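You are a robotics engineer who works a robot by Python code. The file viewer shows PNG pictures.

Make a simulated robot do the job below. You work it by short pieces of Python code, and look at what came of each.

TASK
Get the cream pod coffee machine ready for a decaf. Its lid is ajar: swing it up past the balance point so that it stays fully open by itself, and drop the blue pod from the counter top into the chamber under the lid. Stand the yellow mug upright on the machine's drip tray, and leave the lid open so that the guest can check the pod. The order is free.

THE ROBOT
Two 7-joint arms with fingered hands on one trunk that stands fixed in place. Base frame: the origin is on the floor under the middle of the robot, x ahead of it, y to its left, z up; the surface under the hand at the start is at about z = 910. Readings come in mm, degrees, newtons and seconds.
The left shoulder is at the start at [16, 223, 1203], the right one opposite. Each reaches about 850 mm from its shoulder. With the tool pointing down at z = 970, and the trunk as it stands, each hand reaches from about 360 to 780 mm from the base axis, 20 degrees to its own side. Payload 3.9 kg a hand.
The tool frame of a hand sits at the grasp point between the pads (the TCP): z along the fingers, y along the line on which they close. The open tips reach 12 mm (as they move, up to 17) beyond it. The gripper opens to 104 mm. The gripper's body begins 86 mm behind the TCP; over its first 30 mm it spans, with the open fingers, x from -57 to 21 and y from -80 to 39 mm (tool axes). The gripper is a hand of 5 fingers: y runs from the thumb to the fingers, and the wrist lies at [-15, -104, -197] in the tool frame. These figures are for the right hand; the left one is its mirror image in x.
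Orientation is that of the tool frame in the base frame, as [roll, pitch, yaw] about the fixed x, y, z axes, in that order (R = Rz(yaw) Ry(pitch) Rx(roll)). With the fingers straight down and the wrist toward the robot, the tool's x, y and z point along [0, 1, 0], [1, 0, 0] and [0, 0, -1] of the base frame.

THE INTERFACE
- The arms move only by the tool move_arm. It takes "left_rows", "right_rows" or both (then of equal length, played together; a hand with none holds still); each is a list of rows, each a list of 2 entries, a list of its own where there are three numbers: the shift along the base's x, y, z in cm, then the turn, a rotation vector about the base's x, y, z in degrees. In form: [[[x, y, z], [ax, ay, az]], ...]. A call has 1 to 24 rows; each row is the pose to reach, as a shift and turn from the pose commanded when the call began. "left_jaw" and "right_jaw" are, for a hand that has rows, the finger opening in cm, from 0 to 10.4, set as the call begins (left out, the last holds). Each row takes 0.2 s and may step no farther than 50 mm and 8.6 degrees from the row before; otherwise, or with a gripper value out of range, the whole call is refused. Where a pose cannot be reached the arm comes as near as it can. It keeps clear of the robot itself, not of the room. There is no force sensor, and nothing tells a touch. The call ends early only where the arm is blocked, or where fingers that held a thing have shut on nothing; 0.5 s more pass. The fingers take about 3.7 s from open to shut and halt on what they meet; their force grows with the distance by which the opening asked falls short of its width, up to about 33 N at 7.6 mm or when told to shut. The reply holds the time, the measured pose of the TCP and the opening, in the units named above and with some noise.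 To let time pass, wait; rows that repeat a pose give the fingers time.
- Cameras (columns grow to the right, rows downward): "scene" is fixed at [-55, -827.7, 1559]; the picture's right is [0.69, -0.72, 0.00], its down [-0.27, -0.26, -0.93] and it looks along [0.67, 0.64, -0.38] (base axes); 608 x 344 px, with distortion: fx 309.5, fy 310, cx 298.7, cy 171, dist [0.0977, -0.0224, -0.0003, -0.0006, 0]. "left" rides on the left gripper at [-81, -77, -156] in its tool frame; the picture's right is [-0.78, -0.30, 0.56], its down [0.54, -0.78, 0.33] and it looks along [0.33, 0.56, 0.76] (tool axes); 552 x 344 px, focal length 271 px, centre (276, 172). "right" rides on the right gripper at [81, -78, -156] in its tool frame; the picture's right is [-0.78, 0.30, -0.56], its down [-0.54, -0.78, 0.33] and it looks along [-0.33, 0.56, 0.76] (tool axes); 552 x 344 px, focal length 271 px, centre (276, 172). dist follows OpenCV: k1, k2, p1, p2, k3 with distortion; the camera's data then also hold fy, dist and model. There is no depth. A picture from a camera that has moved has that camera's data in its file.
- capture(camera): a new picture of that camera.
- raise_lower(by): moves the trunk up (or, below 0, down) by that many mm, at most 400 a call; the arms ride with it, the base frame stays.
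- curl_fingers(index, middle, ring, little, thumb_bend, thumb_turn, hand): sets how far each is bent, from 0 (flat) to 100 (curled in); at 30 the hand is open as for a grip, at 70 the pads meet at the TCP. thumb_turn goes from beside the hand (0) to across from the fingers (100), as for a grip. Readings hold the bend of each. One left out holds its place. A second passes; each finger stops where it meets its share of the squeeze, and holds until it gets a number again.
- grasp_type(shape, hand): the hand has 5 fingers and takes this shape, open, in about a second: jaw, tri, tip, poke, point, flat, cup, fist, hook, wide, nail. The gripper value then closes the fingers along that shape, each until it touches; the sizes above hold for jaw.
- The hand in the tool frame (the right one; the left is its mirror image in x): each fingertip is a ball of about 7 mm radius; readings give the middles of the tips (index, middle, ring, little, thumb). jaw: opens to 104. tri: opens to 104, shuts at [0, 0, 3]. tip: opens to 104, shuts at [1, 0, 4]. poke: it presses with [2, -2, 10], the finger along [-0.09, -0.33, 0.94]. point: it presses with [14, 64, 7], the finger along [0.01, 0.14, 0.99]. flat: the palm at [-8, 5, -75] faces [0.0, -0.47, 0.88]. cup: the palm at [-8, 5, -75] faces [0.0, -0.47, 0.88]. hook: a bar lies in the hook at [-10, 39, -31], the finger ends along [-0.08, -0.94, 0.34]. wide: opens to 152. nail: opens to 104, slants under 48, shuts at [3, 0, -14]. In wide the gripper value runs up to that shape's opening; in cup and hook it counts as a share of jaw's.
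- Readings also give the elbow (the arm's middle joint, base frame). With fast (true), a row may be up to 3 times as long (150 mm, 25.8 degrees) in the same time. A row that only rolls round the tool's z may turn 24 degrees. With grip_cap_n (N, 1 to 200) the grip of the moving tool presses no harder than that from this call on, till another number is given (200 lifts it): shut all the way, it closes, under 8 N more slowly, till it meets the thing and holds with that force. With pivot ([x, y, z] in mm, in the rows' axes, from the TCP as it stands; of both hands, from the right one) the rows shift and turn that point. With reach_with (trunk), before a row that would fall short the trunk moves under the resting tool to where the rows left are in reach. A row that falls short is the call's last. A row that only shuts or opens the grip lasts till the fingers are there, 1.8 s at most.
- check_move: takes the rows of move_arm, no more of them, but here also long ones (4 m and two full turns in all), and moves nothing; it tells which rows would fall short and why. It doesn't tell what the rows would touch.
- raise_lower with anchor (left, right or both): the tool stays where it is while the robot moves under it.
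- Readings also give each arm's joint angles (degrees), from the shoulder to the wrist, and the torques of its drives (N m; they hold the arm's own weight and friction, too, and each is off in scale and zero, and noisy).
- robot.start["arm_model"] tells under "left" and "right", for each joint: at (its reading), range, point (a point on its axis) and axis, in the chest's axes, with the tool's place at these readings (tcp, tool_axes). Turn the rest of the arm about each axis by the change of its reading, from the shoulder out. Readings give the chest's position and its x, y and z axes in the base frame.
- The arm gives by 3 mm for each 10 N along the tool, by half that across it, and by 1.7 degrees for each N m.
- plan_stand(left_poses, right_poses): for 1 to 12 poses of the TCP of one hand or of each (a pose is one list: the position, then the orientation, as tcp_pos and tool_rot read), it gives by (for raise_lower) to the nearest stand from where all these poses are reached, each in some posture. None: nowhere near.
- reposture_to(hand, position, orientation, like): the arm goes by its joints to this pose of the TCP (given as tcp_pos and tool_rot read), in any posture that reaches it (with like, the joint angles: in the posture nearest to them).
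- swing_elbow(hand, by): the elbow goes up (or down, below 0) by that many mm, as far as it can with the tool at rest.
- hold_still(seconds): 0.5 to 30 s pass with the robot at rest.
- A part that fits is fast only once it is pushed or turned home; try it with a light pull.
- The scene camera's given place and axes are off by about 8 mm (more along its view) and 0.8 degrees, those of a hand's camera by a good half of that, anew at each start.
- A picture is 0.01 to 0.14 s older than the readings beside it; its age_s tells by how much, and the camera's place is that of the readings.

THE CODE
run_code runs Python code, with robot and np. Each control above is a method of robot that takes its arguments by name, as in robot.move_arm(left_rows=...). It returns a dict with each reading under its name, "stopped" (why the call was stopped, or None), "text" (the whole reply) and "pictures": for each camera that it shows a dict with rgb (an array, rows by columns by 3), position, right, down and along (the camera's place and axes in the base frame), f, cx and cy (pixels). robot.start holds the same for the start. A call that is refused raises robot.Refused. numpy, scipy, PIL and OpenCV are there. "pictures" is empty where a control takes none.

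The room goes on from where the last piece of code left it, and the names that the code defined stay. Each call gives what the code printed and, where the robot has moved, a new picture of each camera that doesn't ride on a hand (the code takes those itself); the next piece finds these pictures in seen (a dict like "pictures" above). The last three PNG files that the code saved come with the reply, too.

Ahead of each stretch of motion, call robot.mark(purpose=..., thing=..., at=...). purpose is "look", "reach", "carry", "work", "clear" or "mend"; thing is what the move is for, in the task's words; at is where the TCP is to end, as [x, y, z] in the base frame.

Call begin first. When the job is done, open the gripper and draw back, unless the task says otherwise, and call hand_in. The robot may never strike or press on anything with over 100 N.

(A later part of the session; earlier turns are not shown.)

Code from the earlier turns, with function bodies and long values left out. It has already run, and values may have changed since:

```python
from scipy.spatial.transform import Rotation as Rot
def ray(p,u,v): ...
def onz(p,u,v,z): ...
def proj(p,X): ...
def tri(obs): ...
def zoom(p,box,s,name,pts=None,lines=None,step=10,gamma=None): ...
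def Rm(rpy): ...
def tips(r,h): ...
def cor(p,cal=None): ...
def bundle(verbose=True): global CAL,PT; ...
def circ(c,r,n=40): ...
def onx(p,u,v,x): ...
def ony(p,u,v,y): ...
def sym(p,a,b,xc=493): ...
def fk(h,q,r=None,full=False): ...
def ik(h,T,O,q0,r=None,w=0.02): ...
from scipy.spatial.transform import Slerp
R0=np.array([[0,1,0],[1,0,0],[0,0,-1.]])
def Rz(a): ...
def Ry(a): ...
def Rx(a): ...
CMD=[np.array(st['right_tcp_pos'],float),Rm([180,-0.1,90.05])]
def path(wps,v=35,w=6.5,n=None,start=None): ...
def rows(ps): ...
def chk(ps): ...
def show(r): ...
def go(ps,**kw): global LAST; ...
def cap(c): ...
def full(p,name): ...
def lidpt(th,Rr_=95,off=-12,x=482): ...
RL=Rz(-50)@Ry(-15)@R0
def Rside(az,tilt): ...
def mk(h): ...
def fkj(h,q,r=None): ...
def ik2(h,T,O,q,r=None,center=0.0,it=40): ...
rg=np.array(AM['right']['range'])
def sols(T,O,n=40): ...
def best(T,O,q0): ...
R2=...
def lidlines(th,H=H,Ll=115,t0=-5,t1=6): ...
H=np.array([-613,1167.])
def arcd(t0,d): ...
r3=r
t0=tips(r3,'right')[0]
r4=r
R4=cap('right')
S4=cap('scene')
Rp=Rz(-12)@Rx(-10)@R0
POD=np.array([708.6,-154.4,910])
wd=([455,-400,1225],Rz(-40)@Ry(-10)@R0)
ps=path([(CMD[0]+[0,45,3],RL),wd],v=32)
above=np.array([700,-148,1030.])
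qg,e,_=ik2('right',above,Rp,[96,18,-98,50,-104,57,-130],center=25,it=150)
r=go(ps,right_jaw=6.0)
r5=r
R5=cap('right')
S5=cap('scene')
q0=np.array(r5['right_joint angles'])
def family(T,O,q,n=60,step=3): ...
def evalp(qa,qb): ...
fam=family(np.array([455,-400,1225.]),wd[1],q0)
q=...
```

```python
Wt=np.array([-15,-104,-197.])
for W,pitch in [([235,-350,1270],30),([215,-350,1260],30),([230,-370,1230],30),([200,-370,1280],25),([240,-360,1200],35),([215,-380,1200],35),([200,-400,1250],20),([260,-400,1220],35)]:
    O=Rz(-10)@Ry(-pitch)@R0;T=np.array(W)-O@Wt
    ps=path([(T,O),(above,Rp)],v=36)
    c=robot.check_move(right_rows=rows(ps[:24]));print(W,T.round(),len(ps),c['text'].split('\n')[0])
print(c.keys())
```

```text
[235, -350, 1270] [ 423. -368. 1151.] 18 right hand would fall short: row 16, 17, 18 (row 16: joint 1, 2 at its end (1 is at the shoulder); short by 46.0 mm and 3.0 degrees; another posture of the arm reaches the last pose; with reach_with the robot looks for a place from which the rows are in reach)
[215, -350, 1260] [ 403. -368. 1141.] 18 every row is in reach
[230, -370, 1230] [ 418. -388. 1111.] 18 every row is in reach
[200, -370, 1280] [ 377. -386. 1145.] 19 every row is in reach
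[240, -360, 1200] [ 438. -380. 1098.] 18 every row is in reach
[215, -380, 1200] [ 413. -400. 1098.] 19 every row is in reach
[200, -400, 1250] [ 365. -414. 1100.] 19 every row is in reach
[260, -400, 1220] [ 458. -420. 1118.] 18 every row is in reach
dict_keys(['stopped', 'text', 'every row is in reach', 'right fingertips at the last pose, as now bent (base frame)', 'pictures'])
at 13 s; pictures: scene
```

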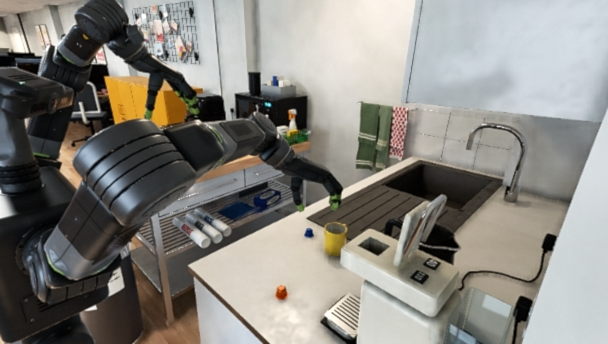

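```python
Rd=Rx(-3)@Rz(-25)@Rx(-10)@R0
CH=np.array([494.6,-540.3,1158.3])
for T,pitch in [([425,-370,1090],28),([410,-375,1090],25),([400,-375,1085],20),([430,-360,1085],30),([420,-380,1085],30),([390,-380,1080],15)]:
    O=Rz(-15)@Ry(-pitch)@R0
    ps=path([(T,O),(above,Rp)],v=36)
    more=[(POD+[0,0,17],Rp),([560,-400,1200],Rd),(CH+[0,0,18],Rd),([560,-300,1100],Rside(-15,35)),([704,-280,970],Rside(-15,35)),([494,-494,1000],Rside(-42,35))]
    c=robot.check_move(right_rows=rows((ps+more)[:24]));print(T,(T+O@Wt).round(),len(ps),c['text'].split('\n')[0])
```

```text
[425, -370, 1090] [ 243. -337. 1215.] 17 every row is in reach
[410, -375, 1090] [ 235. -344. 1225.] 17 every row is in reach
[400, -375, 1085] [ 237. -347. 1235.] 17 right hand would fall short: row 15, 16, 17, 18, 19, 22, 23 (row 15: joint 1, 2 at its end (1 is at the shoulder); short by 47.0 mm and 2.0 degrees; another posture of the arm reaches the last pose; with reach_with the robot looks for a place from which the rows are in reach)
[430, -360, 1085] [ 244. -326. 1204.] 17 right hand would fall short: row 15, 16, 17, 18, 19, 22, 23 (row 15: joint 1, 2 at its end (1 is at the shoulder); short by 51.0 mm and 3.0 degrees; another posture of the arm reaches the last pose; with reach_with the robot looks for a place from which the rows are in reach)
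[420, -380, 1085] [ 234. -346. 1204.] 17 every row is in reach
[390, -380, 1080] [ 240. -355. 1243.] 17 every row is in reach
at 13 s; pictures: scene
```

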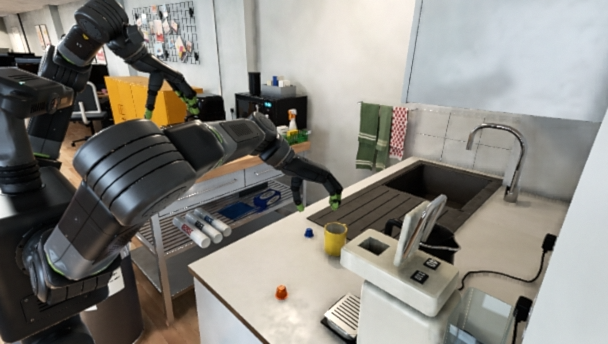

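```python
above=np.array([706,-143,1005.])
Ov=Rz(-12)@Ry(-25)@R0
ok=[]
for d in [(0,0,0),(5,5,0),(-5,5,5),(5,-5,-5),(0,8,-5)]:
    ps=path([(np.array([405,-388,1092])+d,Ov),([600,-205,1060],Rz(-12)@Rx(-6)@Ry(-8)@R0),(above,Rp)],v=34)
    c=robot.check_move(right_rows=rows((ps+more)[:24]));print(len(ps),c['text'].split('\n')[0]);ok.append('every row' in c['text'])
ps=path([([405,-388,1092],Ov),([600,-205,1060],Rz(-12)@Rx(-6)@Ry(-8)@R0),(above,Rp)],v=34)
print(np.array([p for p,_ in ps]).round().tolist())
if all(ok):
    robot.mark(purpose='reach',thing='blue pod',at=(POD+[0,0,17]).round().tolist())
    r=go(ps);r6=r
    R6=cap('right');S6=cap('scene')
    full(R6,'a.png')
```

```text
19 every row is in reach
19 every row is in reach
19 every row is in reach
19 every row is in reach
19 every row is in reach
[[446.0, -400.0, 1209.0], [431.0, -399.0, 1181.0], [418.0, -397.0, 1149.0], [410.0, -394.0, 1122.0], [406.0, -391.0, 1101.0], [405.0, -387.0, 1091.0], [412.0, -377.0, 1085.0], [428.0, -360.0, 1081.0], [450.0, -337.0, 1078.0], [477.0, -310.0, 1075.0], [508.0, -282.0, 1073.0], [539.0, -254.0, 1070.0], [569.0, -229.0, 1066.0], [596.0, -208.0, 1061.0], [621.0, -191.0, 1053.0], [646.0, -175.0, 1041.0], [672.0, -160.0, 1026.0], [694.0, -149.0, 1012.0], [706.0, -143.0, 1005.0]]
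stopped None {'time_s': 17.9, 'tcp_pos': [706.2, -143.6, 1005.7], 'tool_rot': [179.9, 10.1, 77.8], 'finger_gap': 59.2, 'shape': 'jaw', 'bend': [47.0, 47.0, 47.0, 47.0, 48.0, 100.0], 'fingertips': [[5.5, 37.1, 4.6], [-11.1, 37.3, 4.3], [-26.4, 37.0, -0.1], [-41.6, 39.3, -11.9], [-0.2, -37.1, 3.0]], 'joint angles': [84.9, 7.5, -71.8, 42.0, -139.8, 76.3, -136.6], 'joint torques': [20.01, -0.1, 3.64, 2.3, -0.72, -0.51, 0.03], 'elbow': [342.4, -249.1, 1173.9], 'chest position': [-22.3, 0.1, 1203.6]}
err [ 0.2 -0.6  0.7] [-0.1 -0.1 -0.2]
at 18 s; pictures: scene, a.png
```

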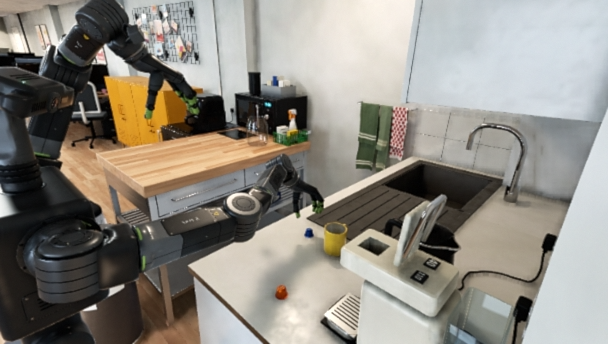

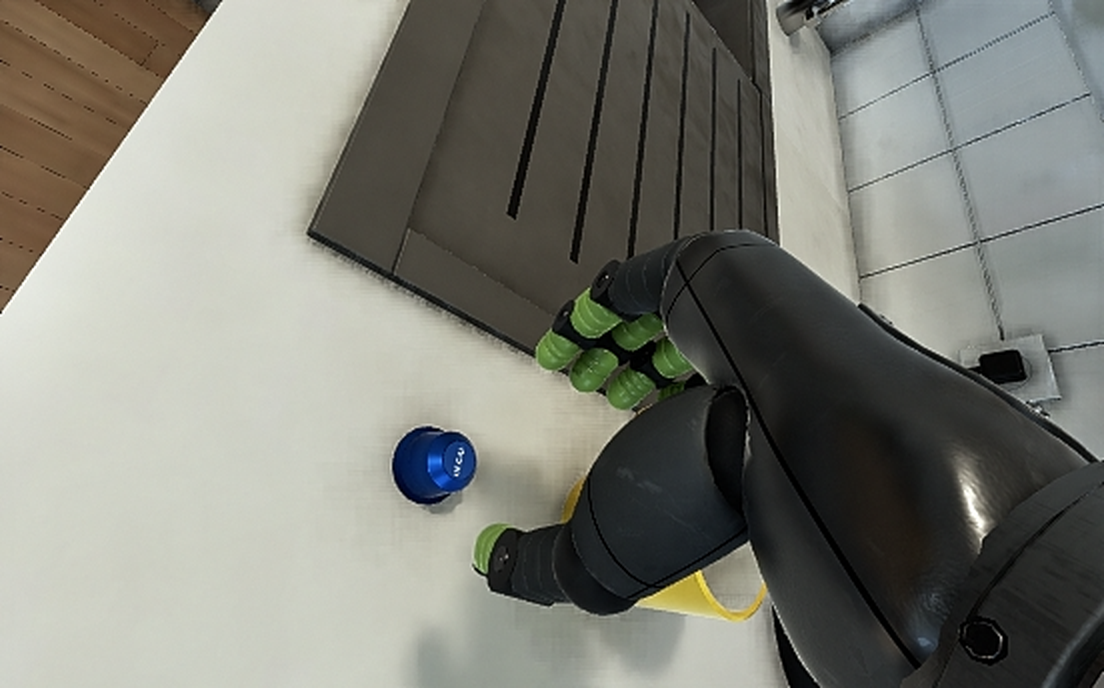

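```python
R6c=cor(R6)
def podlines(c): return [circ(c+[0,0,1],18.5),circ(c+[0,0,24],12),circ(c+[0,0,28],8)]
zoom(R6c,(180,195,260,265),12,'a.png',lines=podlines(POD),gamma=0.6)
zoom(R6c,(140,90,340,300),5,'b.png',pts=np.vstack([tips(r6,'right'),PT['sinkcorner'],PT['g1n'],PT['g2n']]))
zoom(cor(S6),(280,180,360,260),12,'c.png',pts=tips(r6,'right'),lines=podlines(POD))
```

```text
at 18 s; pictures: a.png, b.png, c.png
```

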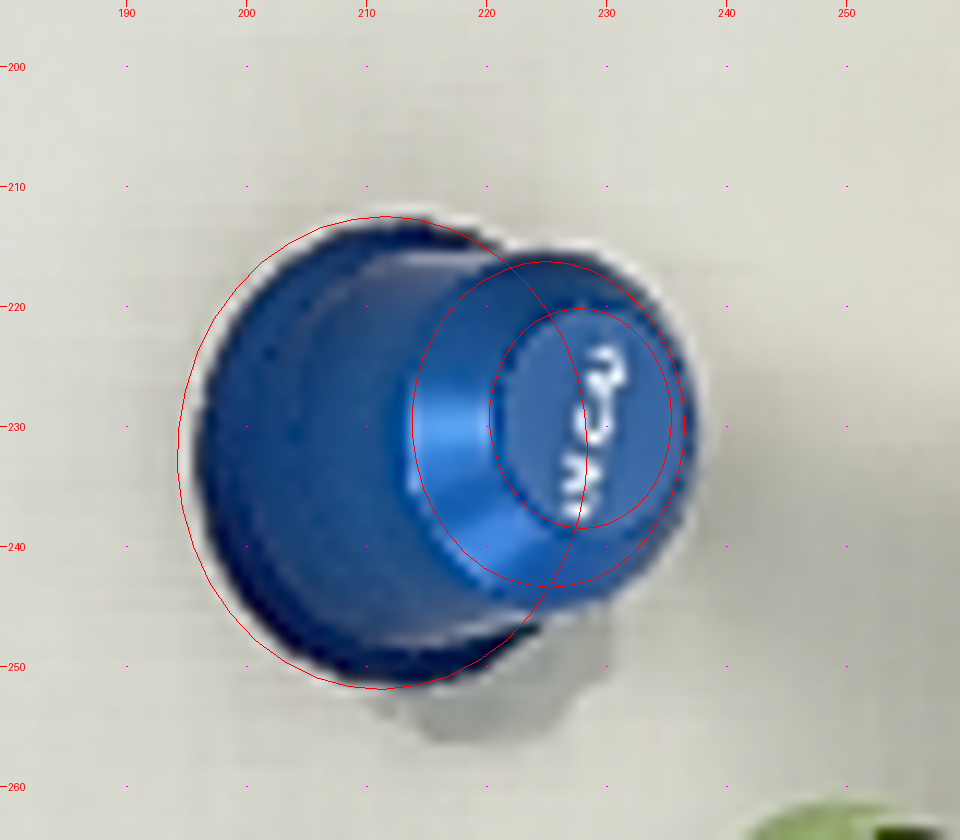

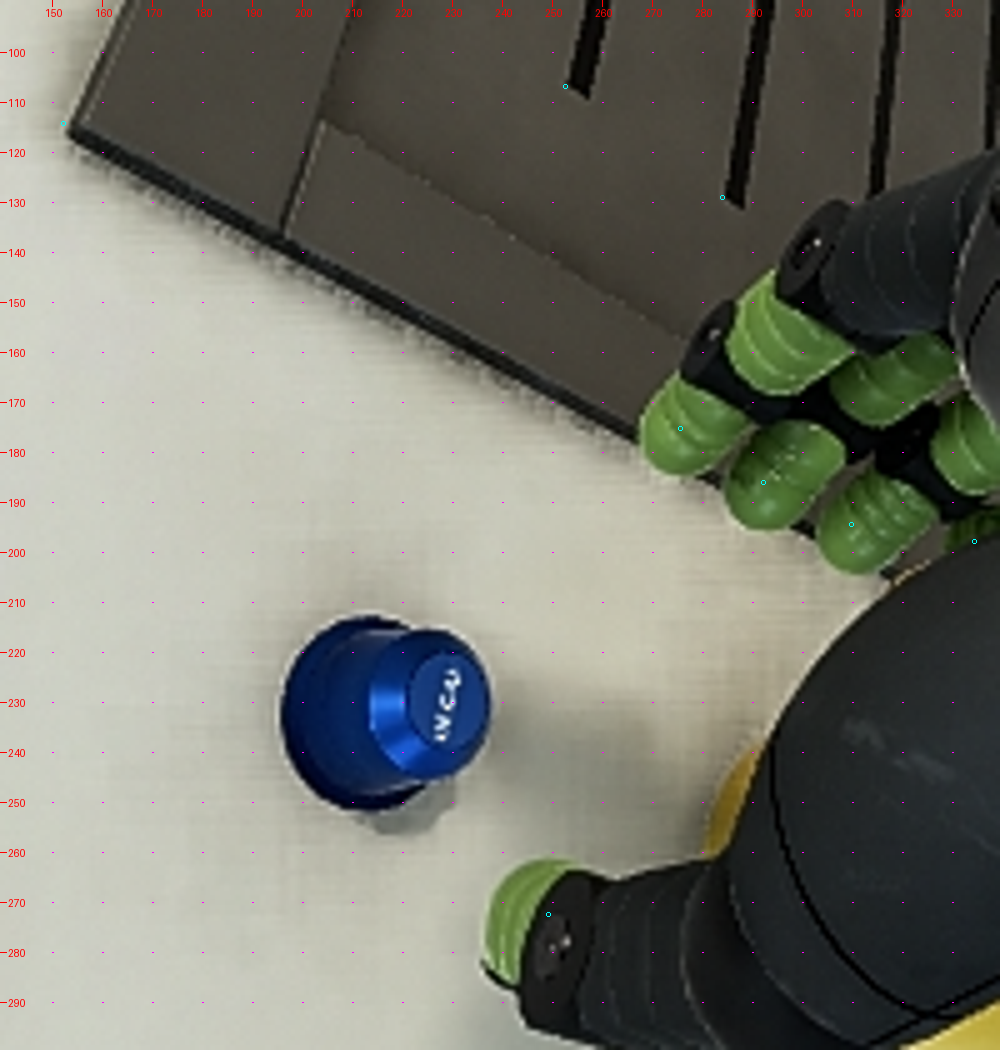

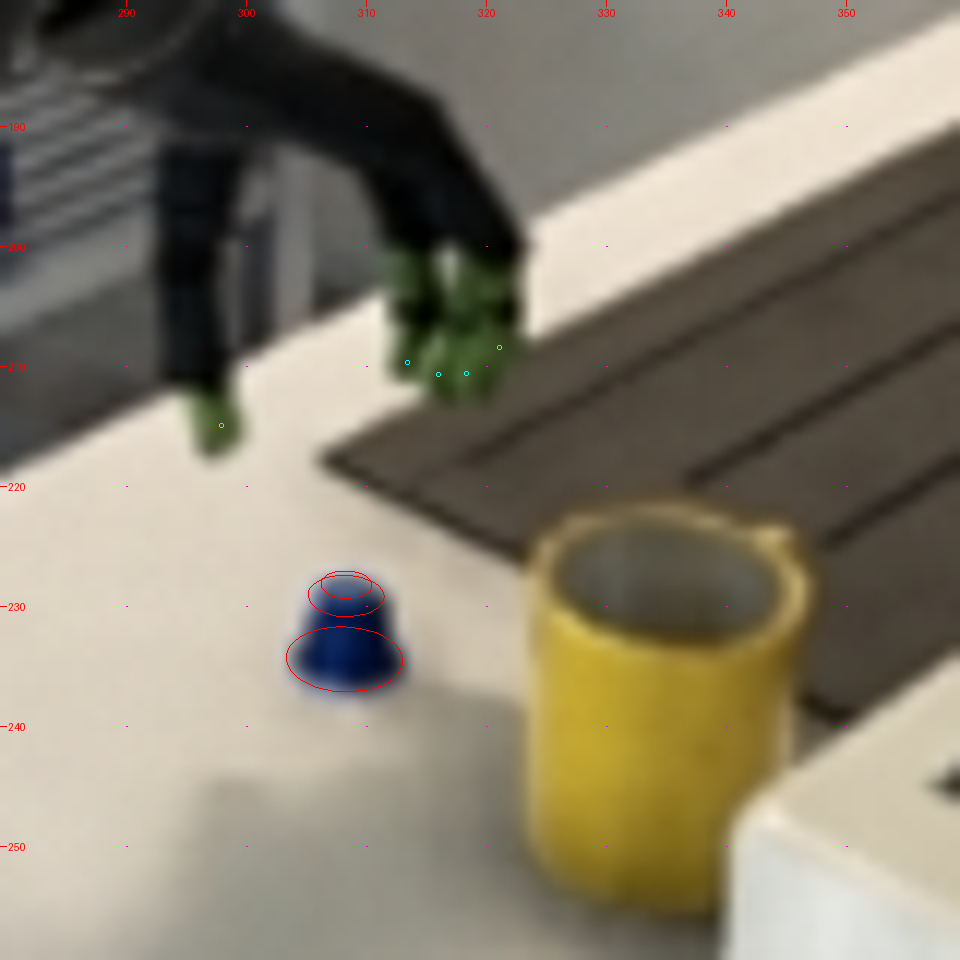

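```python
POD=np.array([708.6,-155.2,910])
Tg=POD+[0,0,13.5]-Rp@np.array([-2.5,0,4])
ps=path([(Tg,Rp)],v=22)
r=go(ps,right_jaw=4.8)
if not r['stopped']:
    r=go([(Tg,Rp)],right_jaw=0.0,grip_cap_n=9);r7=r
R7=cap('right');S7=cap('scene')
zoom(cor(R7),(200,140,360,300),6,'a.png',pts=tips(r,'right'),lines=podlines(POD))
zoom(cor(S7),(280,190,350,260),12,'b.png',pts=tips(r,'right'))
print(tips(r,'right').round(1))
```

```text
stopped None {'time_s': 20.1, 'tcp_pos': [709.7, -152.5, 927.4], 'tool_rot': [179.9, 10.1, 77.8], 'finger_gap': 48.3, 'shape': 'jaw', 'bend': [52.0, 52.0, 52.0, 52.0, 51.0, 100.0], 'fingertips': [[5.7, 30.8, 3.9], [-11.9, 31.2, 3.9], [-26.8, 30.8, 0.7], [-43.0, 33.3, -12.8], [0.4, -32.1, 3.0]], 'joint angles': [78.8, 7.2, -74.7, 38.4, -141.5, 68.1, -134.4], 'joint torques': [20.69, -0.26, 3.79, 2.28, -0.69, -0.47, 0.02], 'elbow': [337.0, -244.2, 1136.9], 'chest position': [-22.3, 0.0, 1203.6]}
err [ 0.4 -0.4  0.4] [-0.1 -0.1 -0.2]
stopped None {'time_s': 22.4, 'tcp_pos': [709.8, -152.4, 927.7], 'tool_rot': [179.9, 10.1, 77.8], 'finger_gap': 20.0, 'shape': 'jaw', 'bend': [62.0, 62.0, 67.0, 67.0, 62.0, 100.0], 'fingertips': [[6.8, 16.7, 3.3], [-10.9, 18.2, 4.0], [-27.3, 10.5, 0.7], [-43.8, 12.8, -12.5], [-0.4, -20.3, 2.5]], 'joint angles': [78.8, 7.2, -74.7, 38.4, -141.5, 68.1, -134.4], 'joint torques': [19.39, -0.22, 3.58, 1.96, -0.63, -0.41, 0.04], 'elbow': [337.0, -244.2, 1136.9], 'chest position': [-22.4, 0.0, 1203.6]}
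err [ 0.5 -0.3  0.7] [-0.1 -0.1 -0.2]
[[ 727.4 -149.9  923.3]
 [ 725.2 -167.4  925.7]
 [ 714.4 -181.   931.8]
 [ 713.6 -195.1  947.7]
 [ 689.8 -148.9  925.3]]
at 22 s; pictures: scene, a.png, b.png
```

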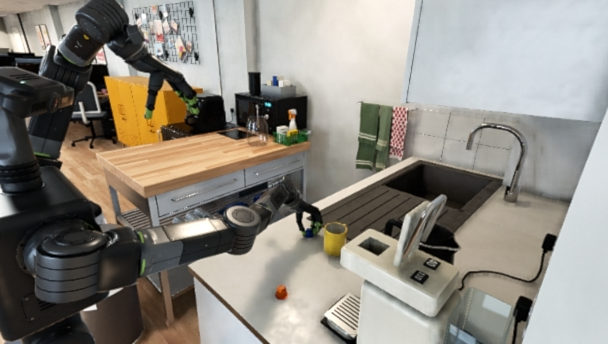

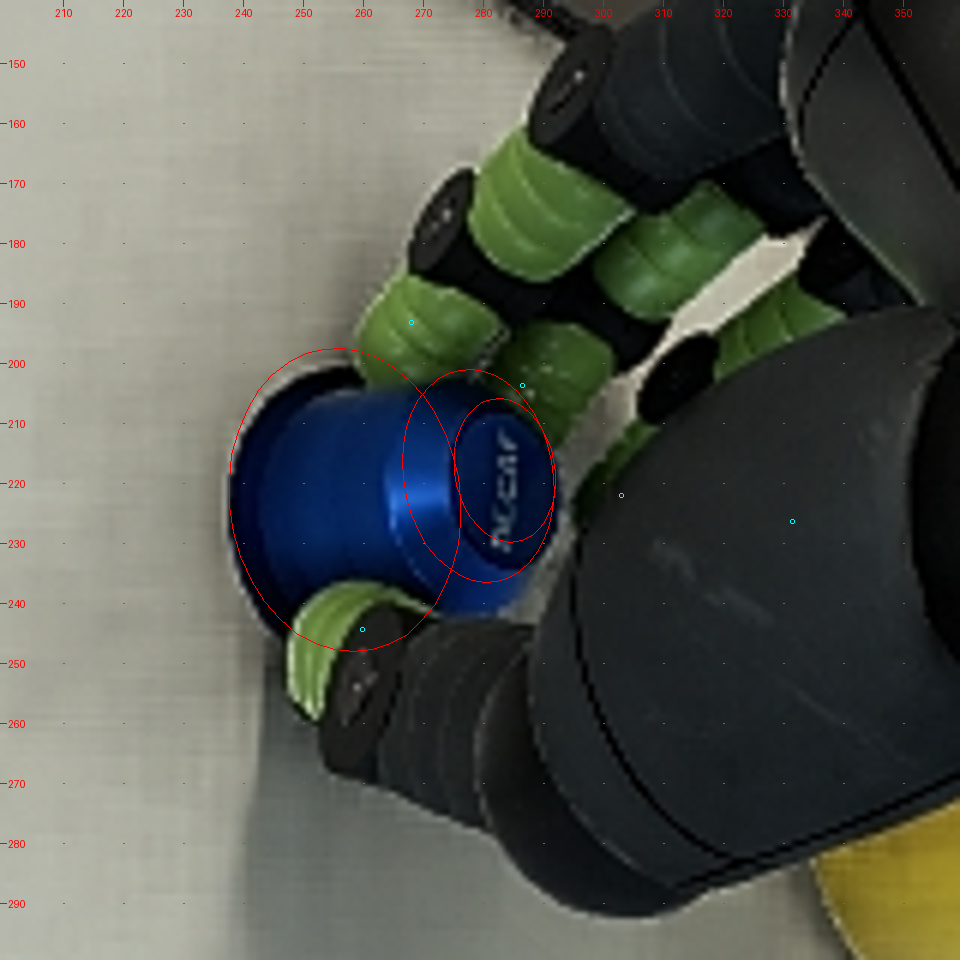

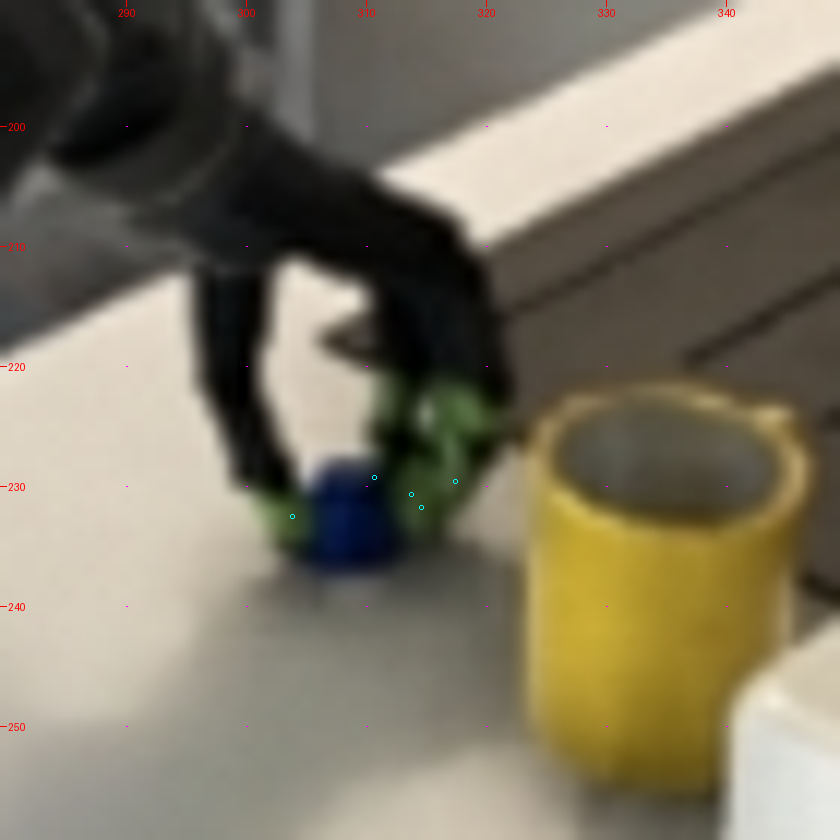

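```python
podT=Rm(r7['right_tool_rot']).T@(np.array([707,-155.3,910])-r7['right_tcp_pos']);print(podT)
Th=CH+[0,0,16]-Rd@podT
ps=path([(Tg+[-2,2,35],Rp),([670,-190,1060],Rp),([545,-400,1200],Rx(-2)@Rz(-22)@Rx(-10)@R0),(Th+[3,22,12],Rd),(Th,Rd)],v=32)
print(np.array([p for p,_ in ps]).round().tolist());c=chk(ps)
if 'every row' in c['text']:
    robot.mark(purpose='carry',thing='blue pod',at=(CH-Rd@podT).round().tolist())
    r=go(ps);r8=r
    R8=cap('right');S8=cap('scene')
    pc=np.array(r['right_tcp_pos'])+Rm(r['right_tool_rot'])@podT;print(pc)
    cl=[CH+np.array([[-26,-26,0],[26,-26,0],[26,26,0],[-26,26,0],[-26,-26,0]])]
    zoom(cor(R8),(180,130,360,310),6,'a.png',lines=podlines(pc)+cl+[circ(CH,18.5)])
    zoom(cor(S8),(300,130,460,290),7,'b.png',pts=tips(r,'right'),lines=podlines(pc)+cl)
```

```text
[-0.26912903 -2.15538161 18.02281609]
[[709.0, -151.0, 941.0], [707.0, -150.0, 967.0], [700.0, -156.0, 997.0], [688.0, -169.0, 1025.0], [675.0, -183.0, 1050.0], [663.0, -198.0, 1072.0], [651.0, -216.0, 1092.0], [637.0, -236.0, 1113.0], [622.0, -258.0, 1133.0], [608.0, -282.0, 1152.0], [593.0, -307.0, 1168.0], [579.0, -333.0, 1182.0], [565.0, -360.0, 1192.0], [551.0, -387.0, 1199.0], [539.0, -413.0, 1201.0], [526.0, -442.0, 1202.0], [514.0, -472.0, 1203.0], [504.0, -501.0, 1204.0], [499.0, -525.0, 1200.0], [498.0, -537.0, 1192.0]]
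20 every row is in reach
right fingertips at the last pose, as now bent (base frame): [[515.0, -540.0, 1187.0], [509.0, -556.0, 1191.0], [496.0, -566.0, 1198.0], [492.0, -578.0, 1214.0], [478.0, -530.0, 1189.0]]
stopped None {'time_s': 27.6, 'tcp_pos': [498.5, -539.7, 1191.6], 'tool_rot': [178.7, 12.6, 64.7], 'finger_gap': 19.1, 'shape': 'jaw', 'bend': [62.0, 62.0, 67.0, 67.0, 62.0, 100.0], 'fingertips': [[6.8, 16.7, 3.3], [-10.2, 17.1, 4.1], [-27.3, 10.5, 0.7], [-43.8, 12.8, -12.5], [-0.4, -20.3, 2.5]], 'joint angles': [97.0, 66.9, -63.3, 83.3, -124.6, 96.6, -154.1], 'joint torques': [11.98, -1.18, 6.11, 1.03, -0.51, -0.58, 0.02], 'elbow': [163.9, -516.5, 1228.1], 'chest position': [-23.9, -1.8, 1205.0]}
err [ 0.5 -2.5 -0.3] [ 0.1 -0.1 -0. ]
[ 495.12497676 -542.75449492 1174.02674535]
at 28 s; pictures: scene, a.png, b.png
```

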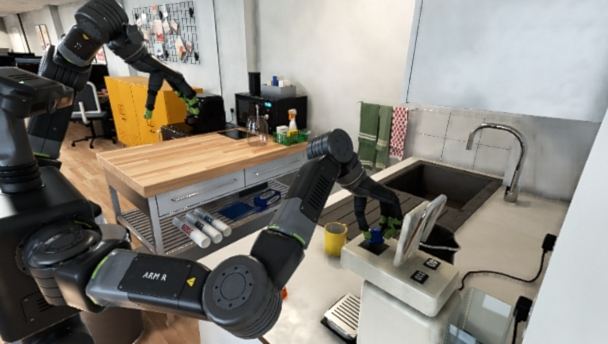

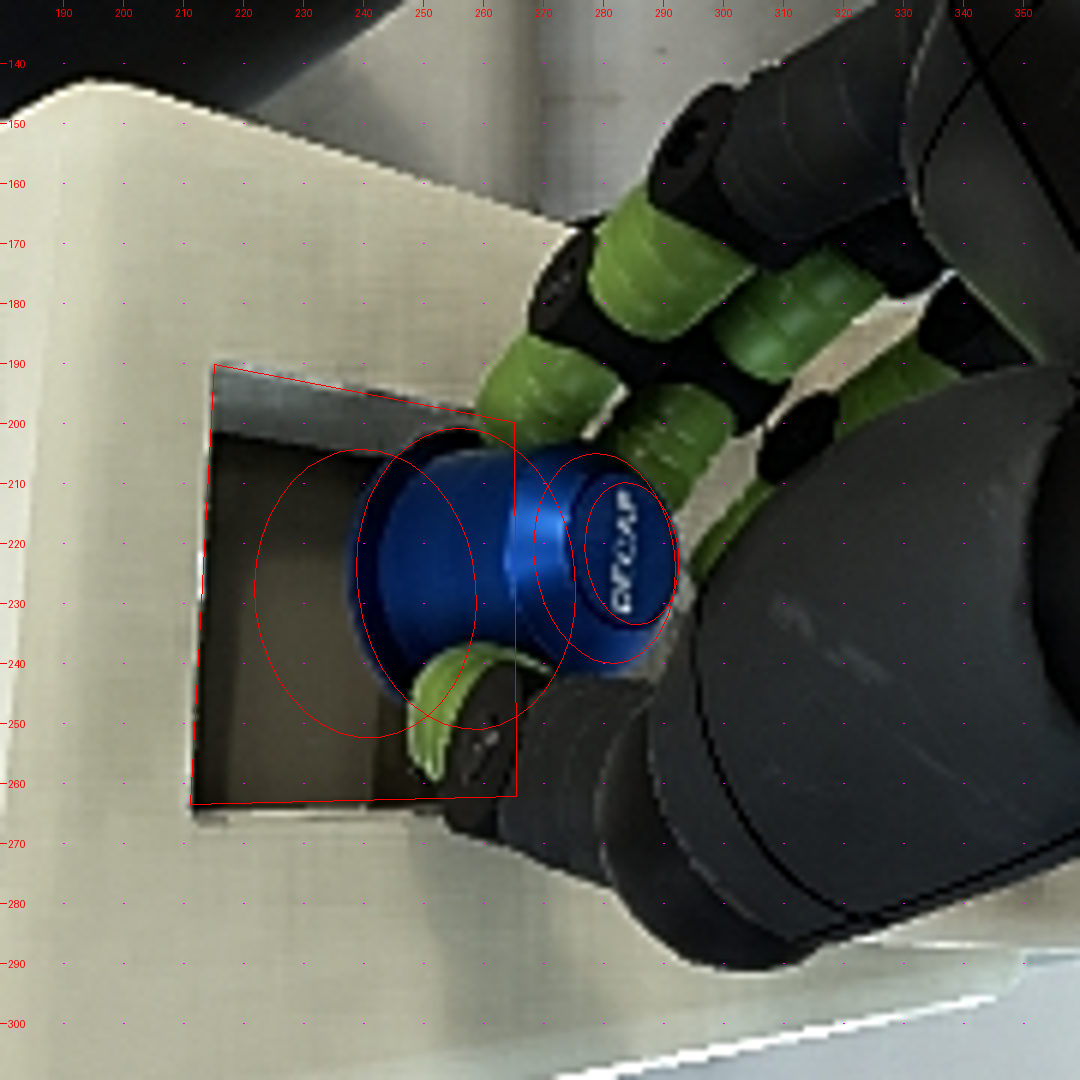

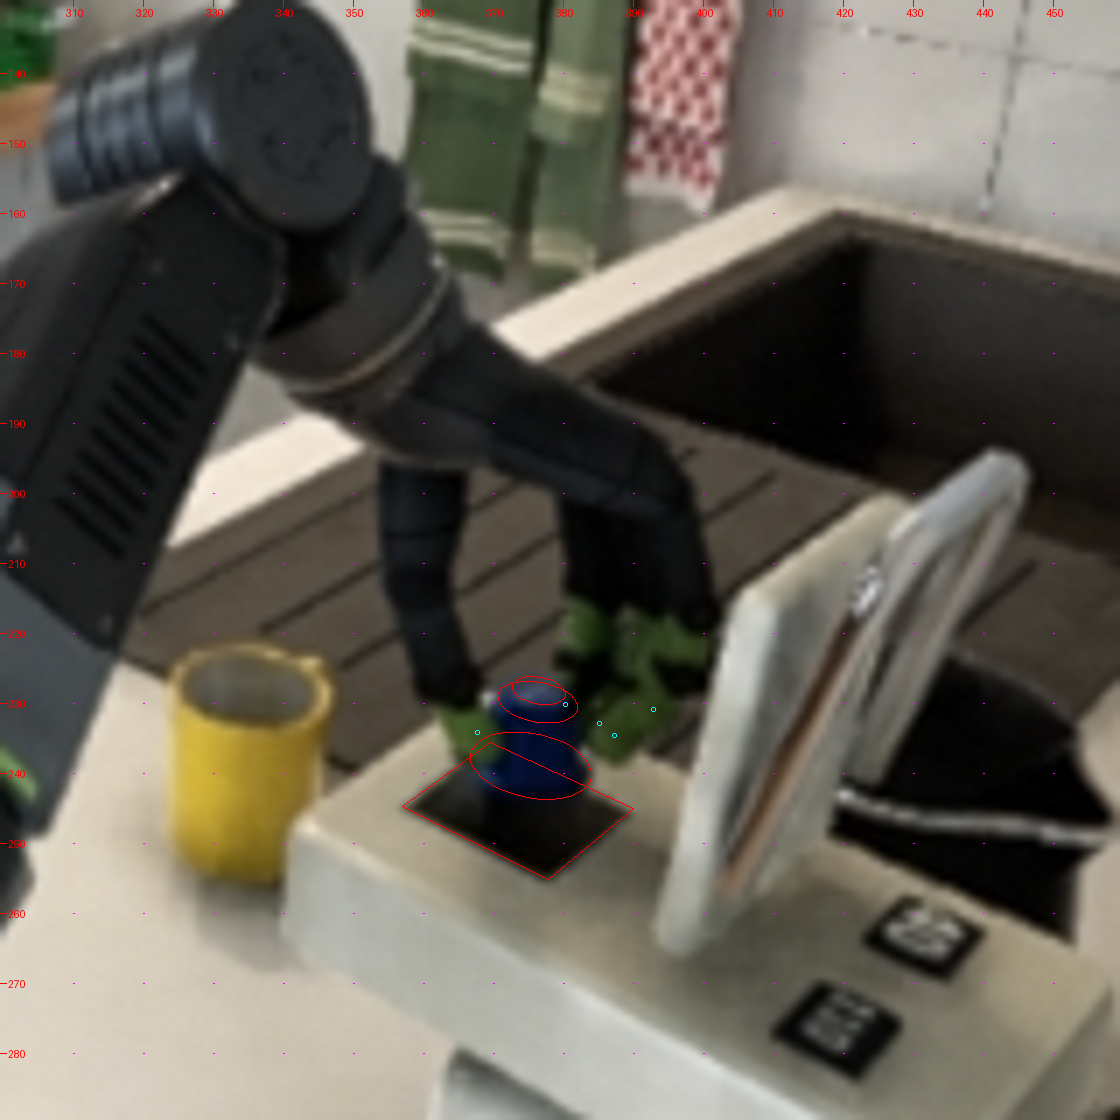

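```python
Tr=Th+[-0.7,1.5,-17.5]
r=go([(Th+(Tr-Th)*s,Rd) for s in(.35,.8,1)])
robot.mark(purpose='clear',thing='blue pod',at=[505,-480,1225])
r=go([(Tr,Rd)],right_jaw=4.0);r9=r
R9=cap('right');S9=cap('scene')
zoom(cor(R9),(180,130,360,310),6,'a.png',gamma=.7)
zoom(cor(S9),(320,170,460,290),7,'b.png')
```

```text
stopped None {'time_s': 28.7, 'tcp_pos': [497.3, -535.7, 1172.6], 'tool_rot': [178.7, 12.7, 64.7], 'finger_gap': 19.1, 'shape': 'jaw', 'bend': [62.0, 62.0, 67.0, 67.0, 62.0, 100.0], 'fingertips': [[6.8, 16.7, 3.3], [-10.2, 17.1, 4.1], [-27.3, 10.5, 0.7], [-43.8, 12.8, -12.5], [-0.4, -20.3, 2.5]], 'joint angles': [94.6, 68.3, -63.7, 85.6, -124.4, 94.7, -152.1], 'joint torques': [11.53, -1.04, 6.08, 0.37, -0.58, -0.79, -0.01], 'elbow': [152.5, -520.7, 1220.4], 'chest position': [-24.0, -1.8, 1205.0]}
err [ 0.   0.  -1.8] [ 0. -0. -0.]
stopped None {'time_s': 30.2, 'tcp_pos': [497.4, -535.8, 1172.7], 'tool_rot': [178.8, 12.6, 64.7], 'finger_gap': 38.0, 'shape': 'jaw', 'bend': [54.0, 54.0, 55.0, 54.0, 56.0, 100.0], 'fingertips': [[6.2, 26.7, 4.3], [-10.3, 28.3, 4.3], [-27.1, 27.1, 0.1], [-42.9, 29.6, -11.7], [0.3, -28.7, 2.6]], 'joint angles': [94.7, 68.3, -63.7, 85.5, -124.3, 94.7, -152.1], 'joint torques': [11.41, -1.64, 6.14, 0.87, -0.62, -0.65, 0.05], 'elbow': [152.5, -520.7, 1220.4], 'chest position': [-23.9, -1.8, 1204.9]}
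err [ 0.1 -0.1 -1.7] [ 0.1  0.  -0.1]
at 30 s; pictures: scene, a.png, b.png
```

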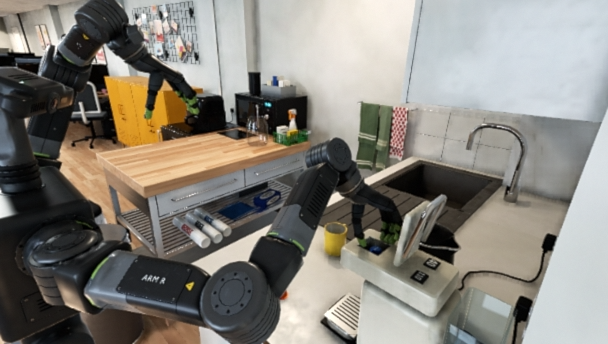

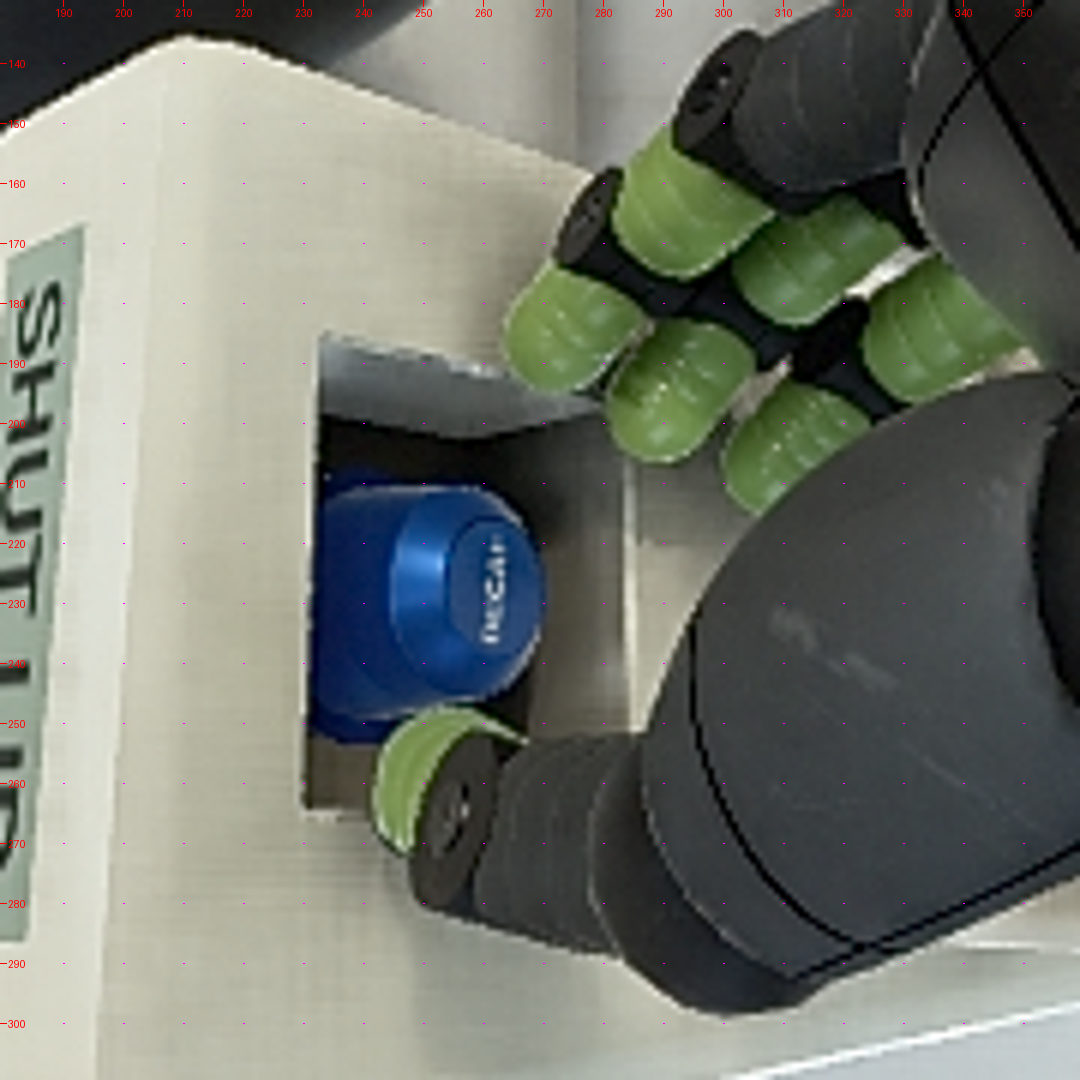

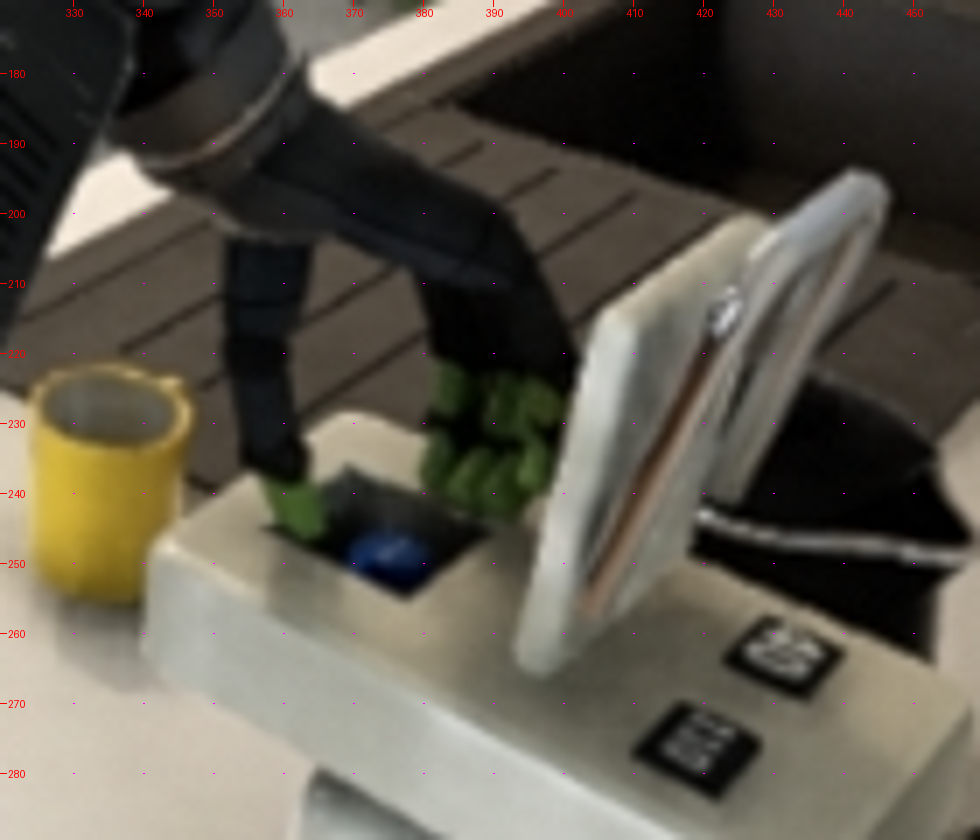

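```python
def rrect(x0,x1,y0,y1,z,rr):
    o=[]
    for cx,cy,a0 in[(x1-rr,y1-rr,0),(x0+rr,y1-rr,90),(x0+rr,y0+rr,180),(x1-rr,y0+rr,270)]:
        for a in np.radians(np.linspace(a0,a0+90,6)): o.append([cx+rr*np.cos(a),cy+rr*np.sin(a),z])
    return o+[o[0]]
bl=[rrect(429,559,-700,-548,z,20) for z in(930,1090)]
zoom(cor(R5),(150,140,320,310),6,'a.png',lines=bl)
zoom(cor(R2),(90,150,260,300),6,'b.png',lines=bl)
MUG=np.array([704,-281,910.])
ml=[circ(MUG+[0,0,87],38.5),circ(MUG+[0,0,4],37)]
zoom(cor(R5),(0,60,100,190),7,'c.png',lines=ml,pts=[MUG+[62,6,73]])
Rg=Rside(-15,32)
def hs(az): return Rz(az)@np.array([1.,0,0])
Tm=MUG+[0,0,62]+4*hs(-15)
Tpre=Tm-75*Rg[:,2]
ps=path([(Tr+[0,12,25],Rd),([510,-430,1205],Slerp([0,1],Rot.from_matrix([Rd,Rg]))(0.15).as_matrix()),([570,-280,1100],Slerp([0,1],Rot.from_matrix([Rd,Rg]))(0.75).as_matrix()),(Tpre,Rg)],v=32,w=7.5)
print(len(ps))
for az in(-42,-48,-54):
    Rt=Rside(az,32)
    more=[(Tm,Rg),([600,-330,1025],Rside(-30,32)),([494,-410,1015],Rt),(np.array([494,-492,998])+4*hs(az),Rt)]
    c=robot.check_move(right_rows=rows(ps[-20:]+more));print(az,c['text'].split('\n')[0])
```

```text
18
-42 every row is in reach
-48 every row is in reach
-54 every row is in reach
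at 30 s; pictures: scene, a.png, b.png, c.png
```

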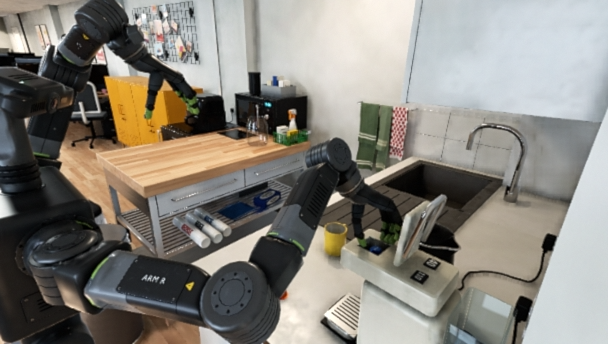

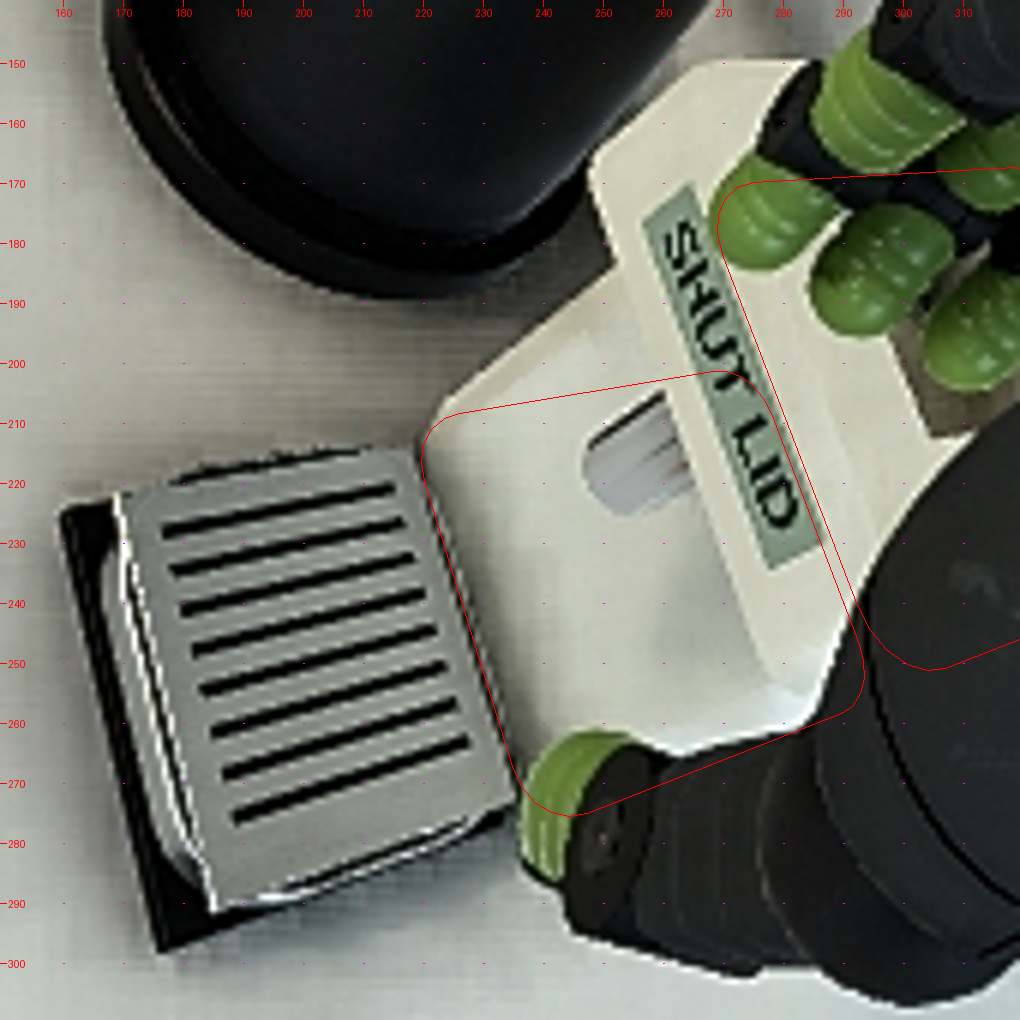

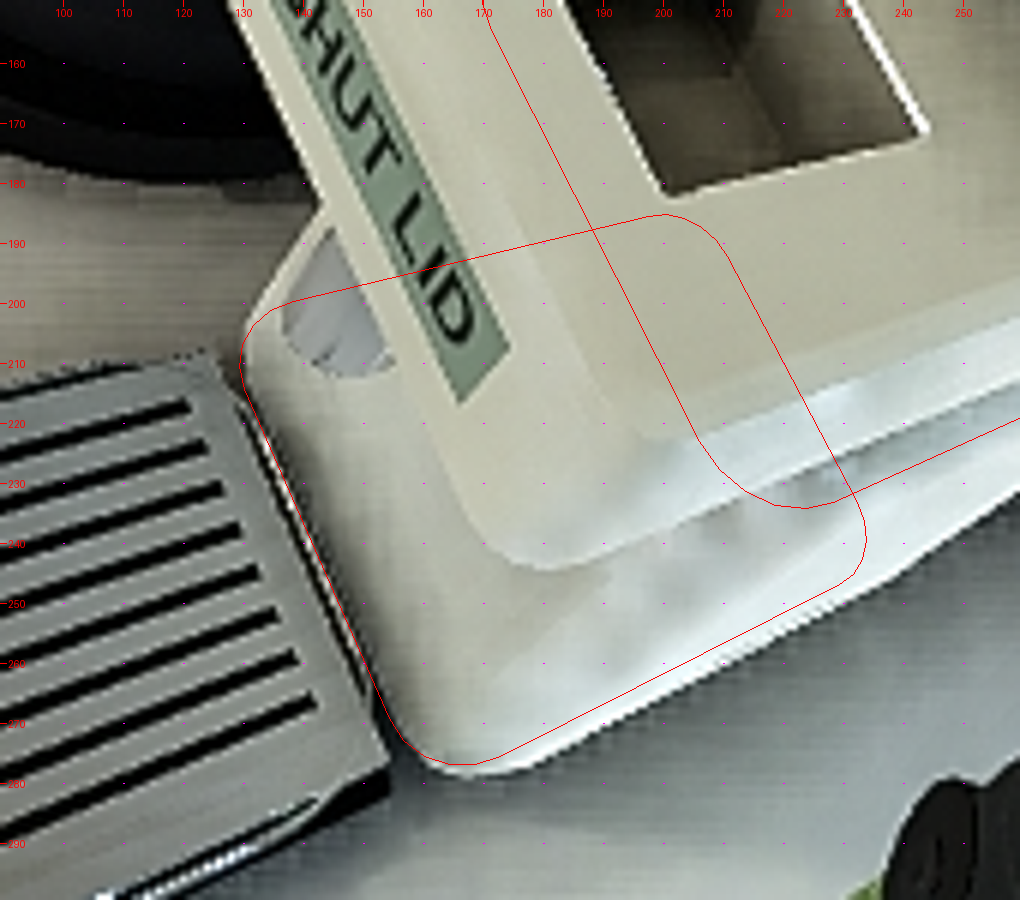

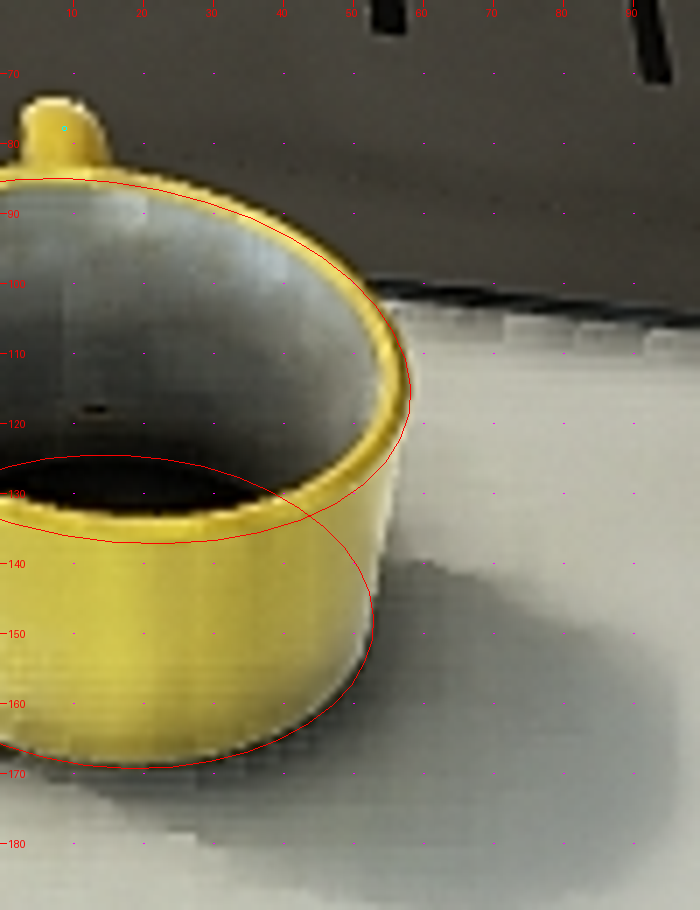

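```python
robot.mark(purpose='reach',thing='yellow mug',at=Tm.round().tolist())
r=go(ps,right_jaw=10.4,grip_cap_n=18);r10=r
R10=cap('right');S10=cap('scene')
ml=[circ(MUG+[0,0,89],38.5),circ(MUG+[0,0,3],37)]
full(R10,'a.png')
zoom(cor(R10),(130,120,340,340),5,'b.png',lines=ml,pts=tips(r,'right'))
zoom(cor(S10),(250,170,370,280),8,'c.png',lines=ml,pts=tips(r,'right'))
```

```text
stopped None {'time_s': 34.2, 'tcp_pos': [643.5, -266.6, 1012.2], 'tool_rot': [-179.9, -58.0, -15.0], 'finger_gap': 100.3, 'shape': 'jaw', 'bend': [32.0, 30.0, 30.0, 30.0, 30.0, 97.0], 'fingertips': [[5.9, 57.9, 1.6], [-11.2, 58.7, 4.7], [-28.4, 60.8, 0.3], [-43.0, 56.5, -18.1], [-0.1, -59.5, 2.2]], 'joint angles': [95.5, 23.5, -115.5, 81.0, -140.2, 98.1, 9.4], 'joint torques': [18.38, -0.1, 6.05, -0.97, -0.84, 0.49, -0.13], 'elbow': [325.0, -333.1, 1220.0], 'chest position': [-22.5, -0.2, 1205.6]}
err [-2.9 -1.   0.5] [ 0.1 -0.   0.1]
at 34 s; pictures: scene, a.png, b.png, c.png
```

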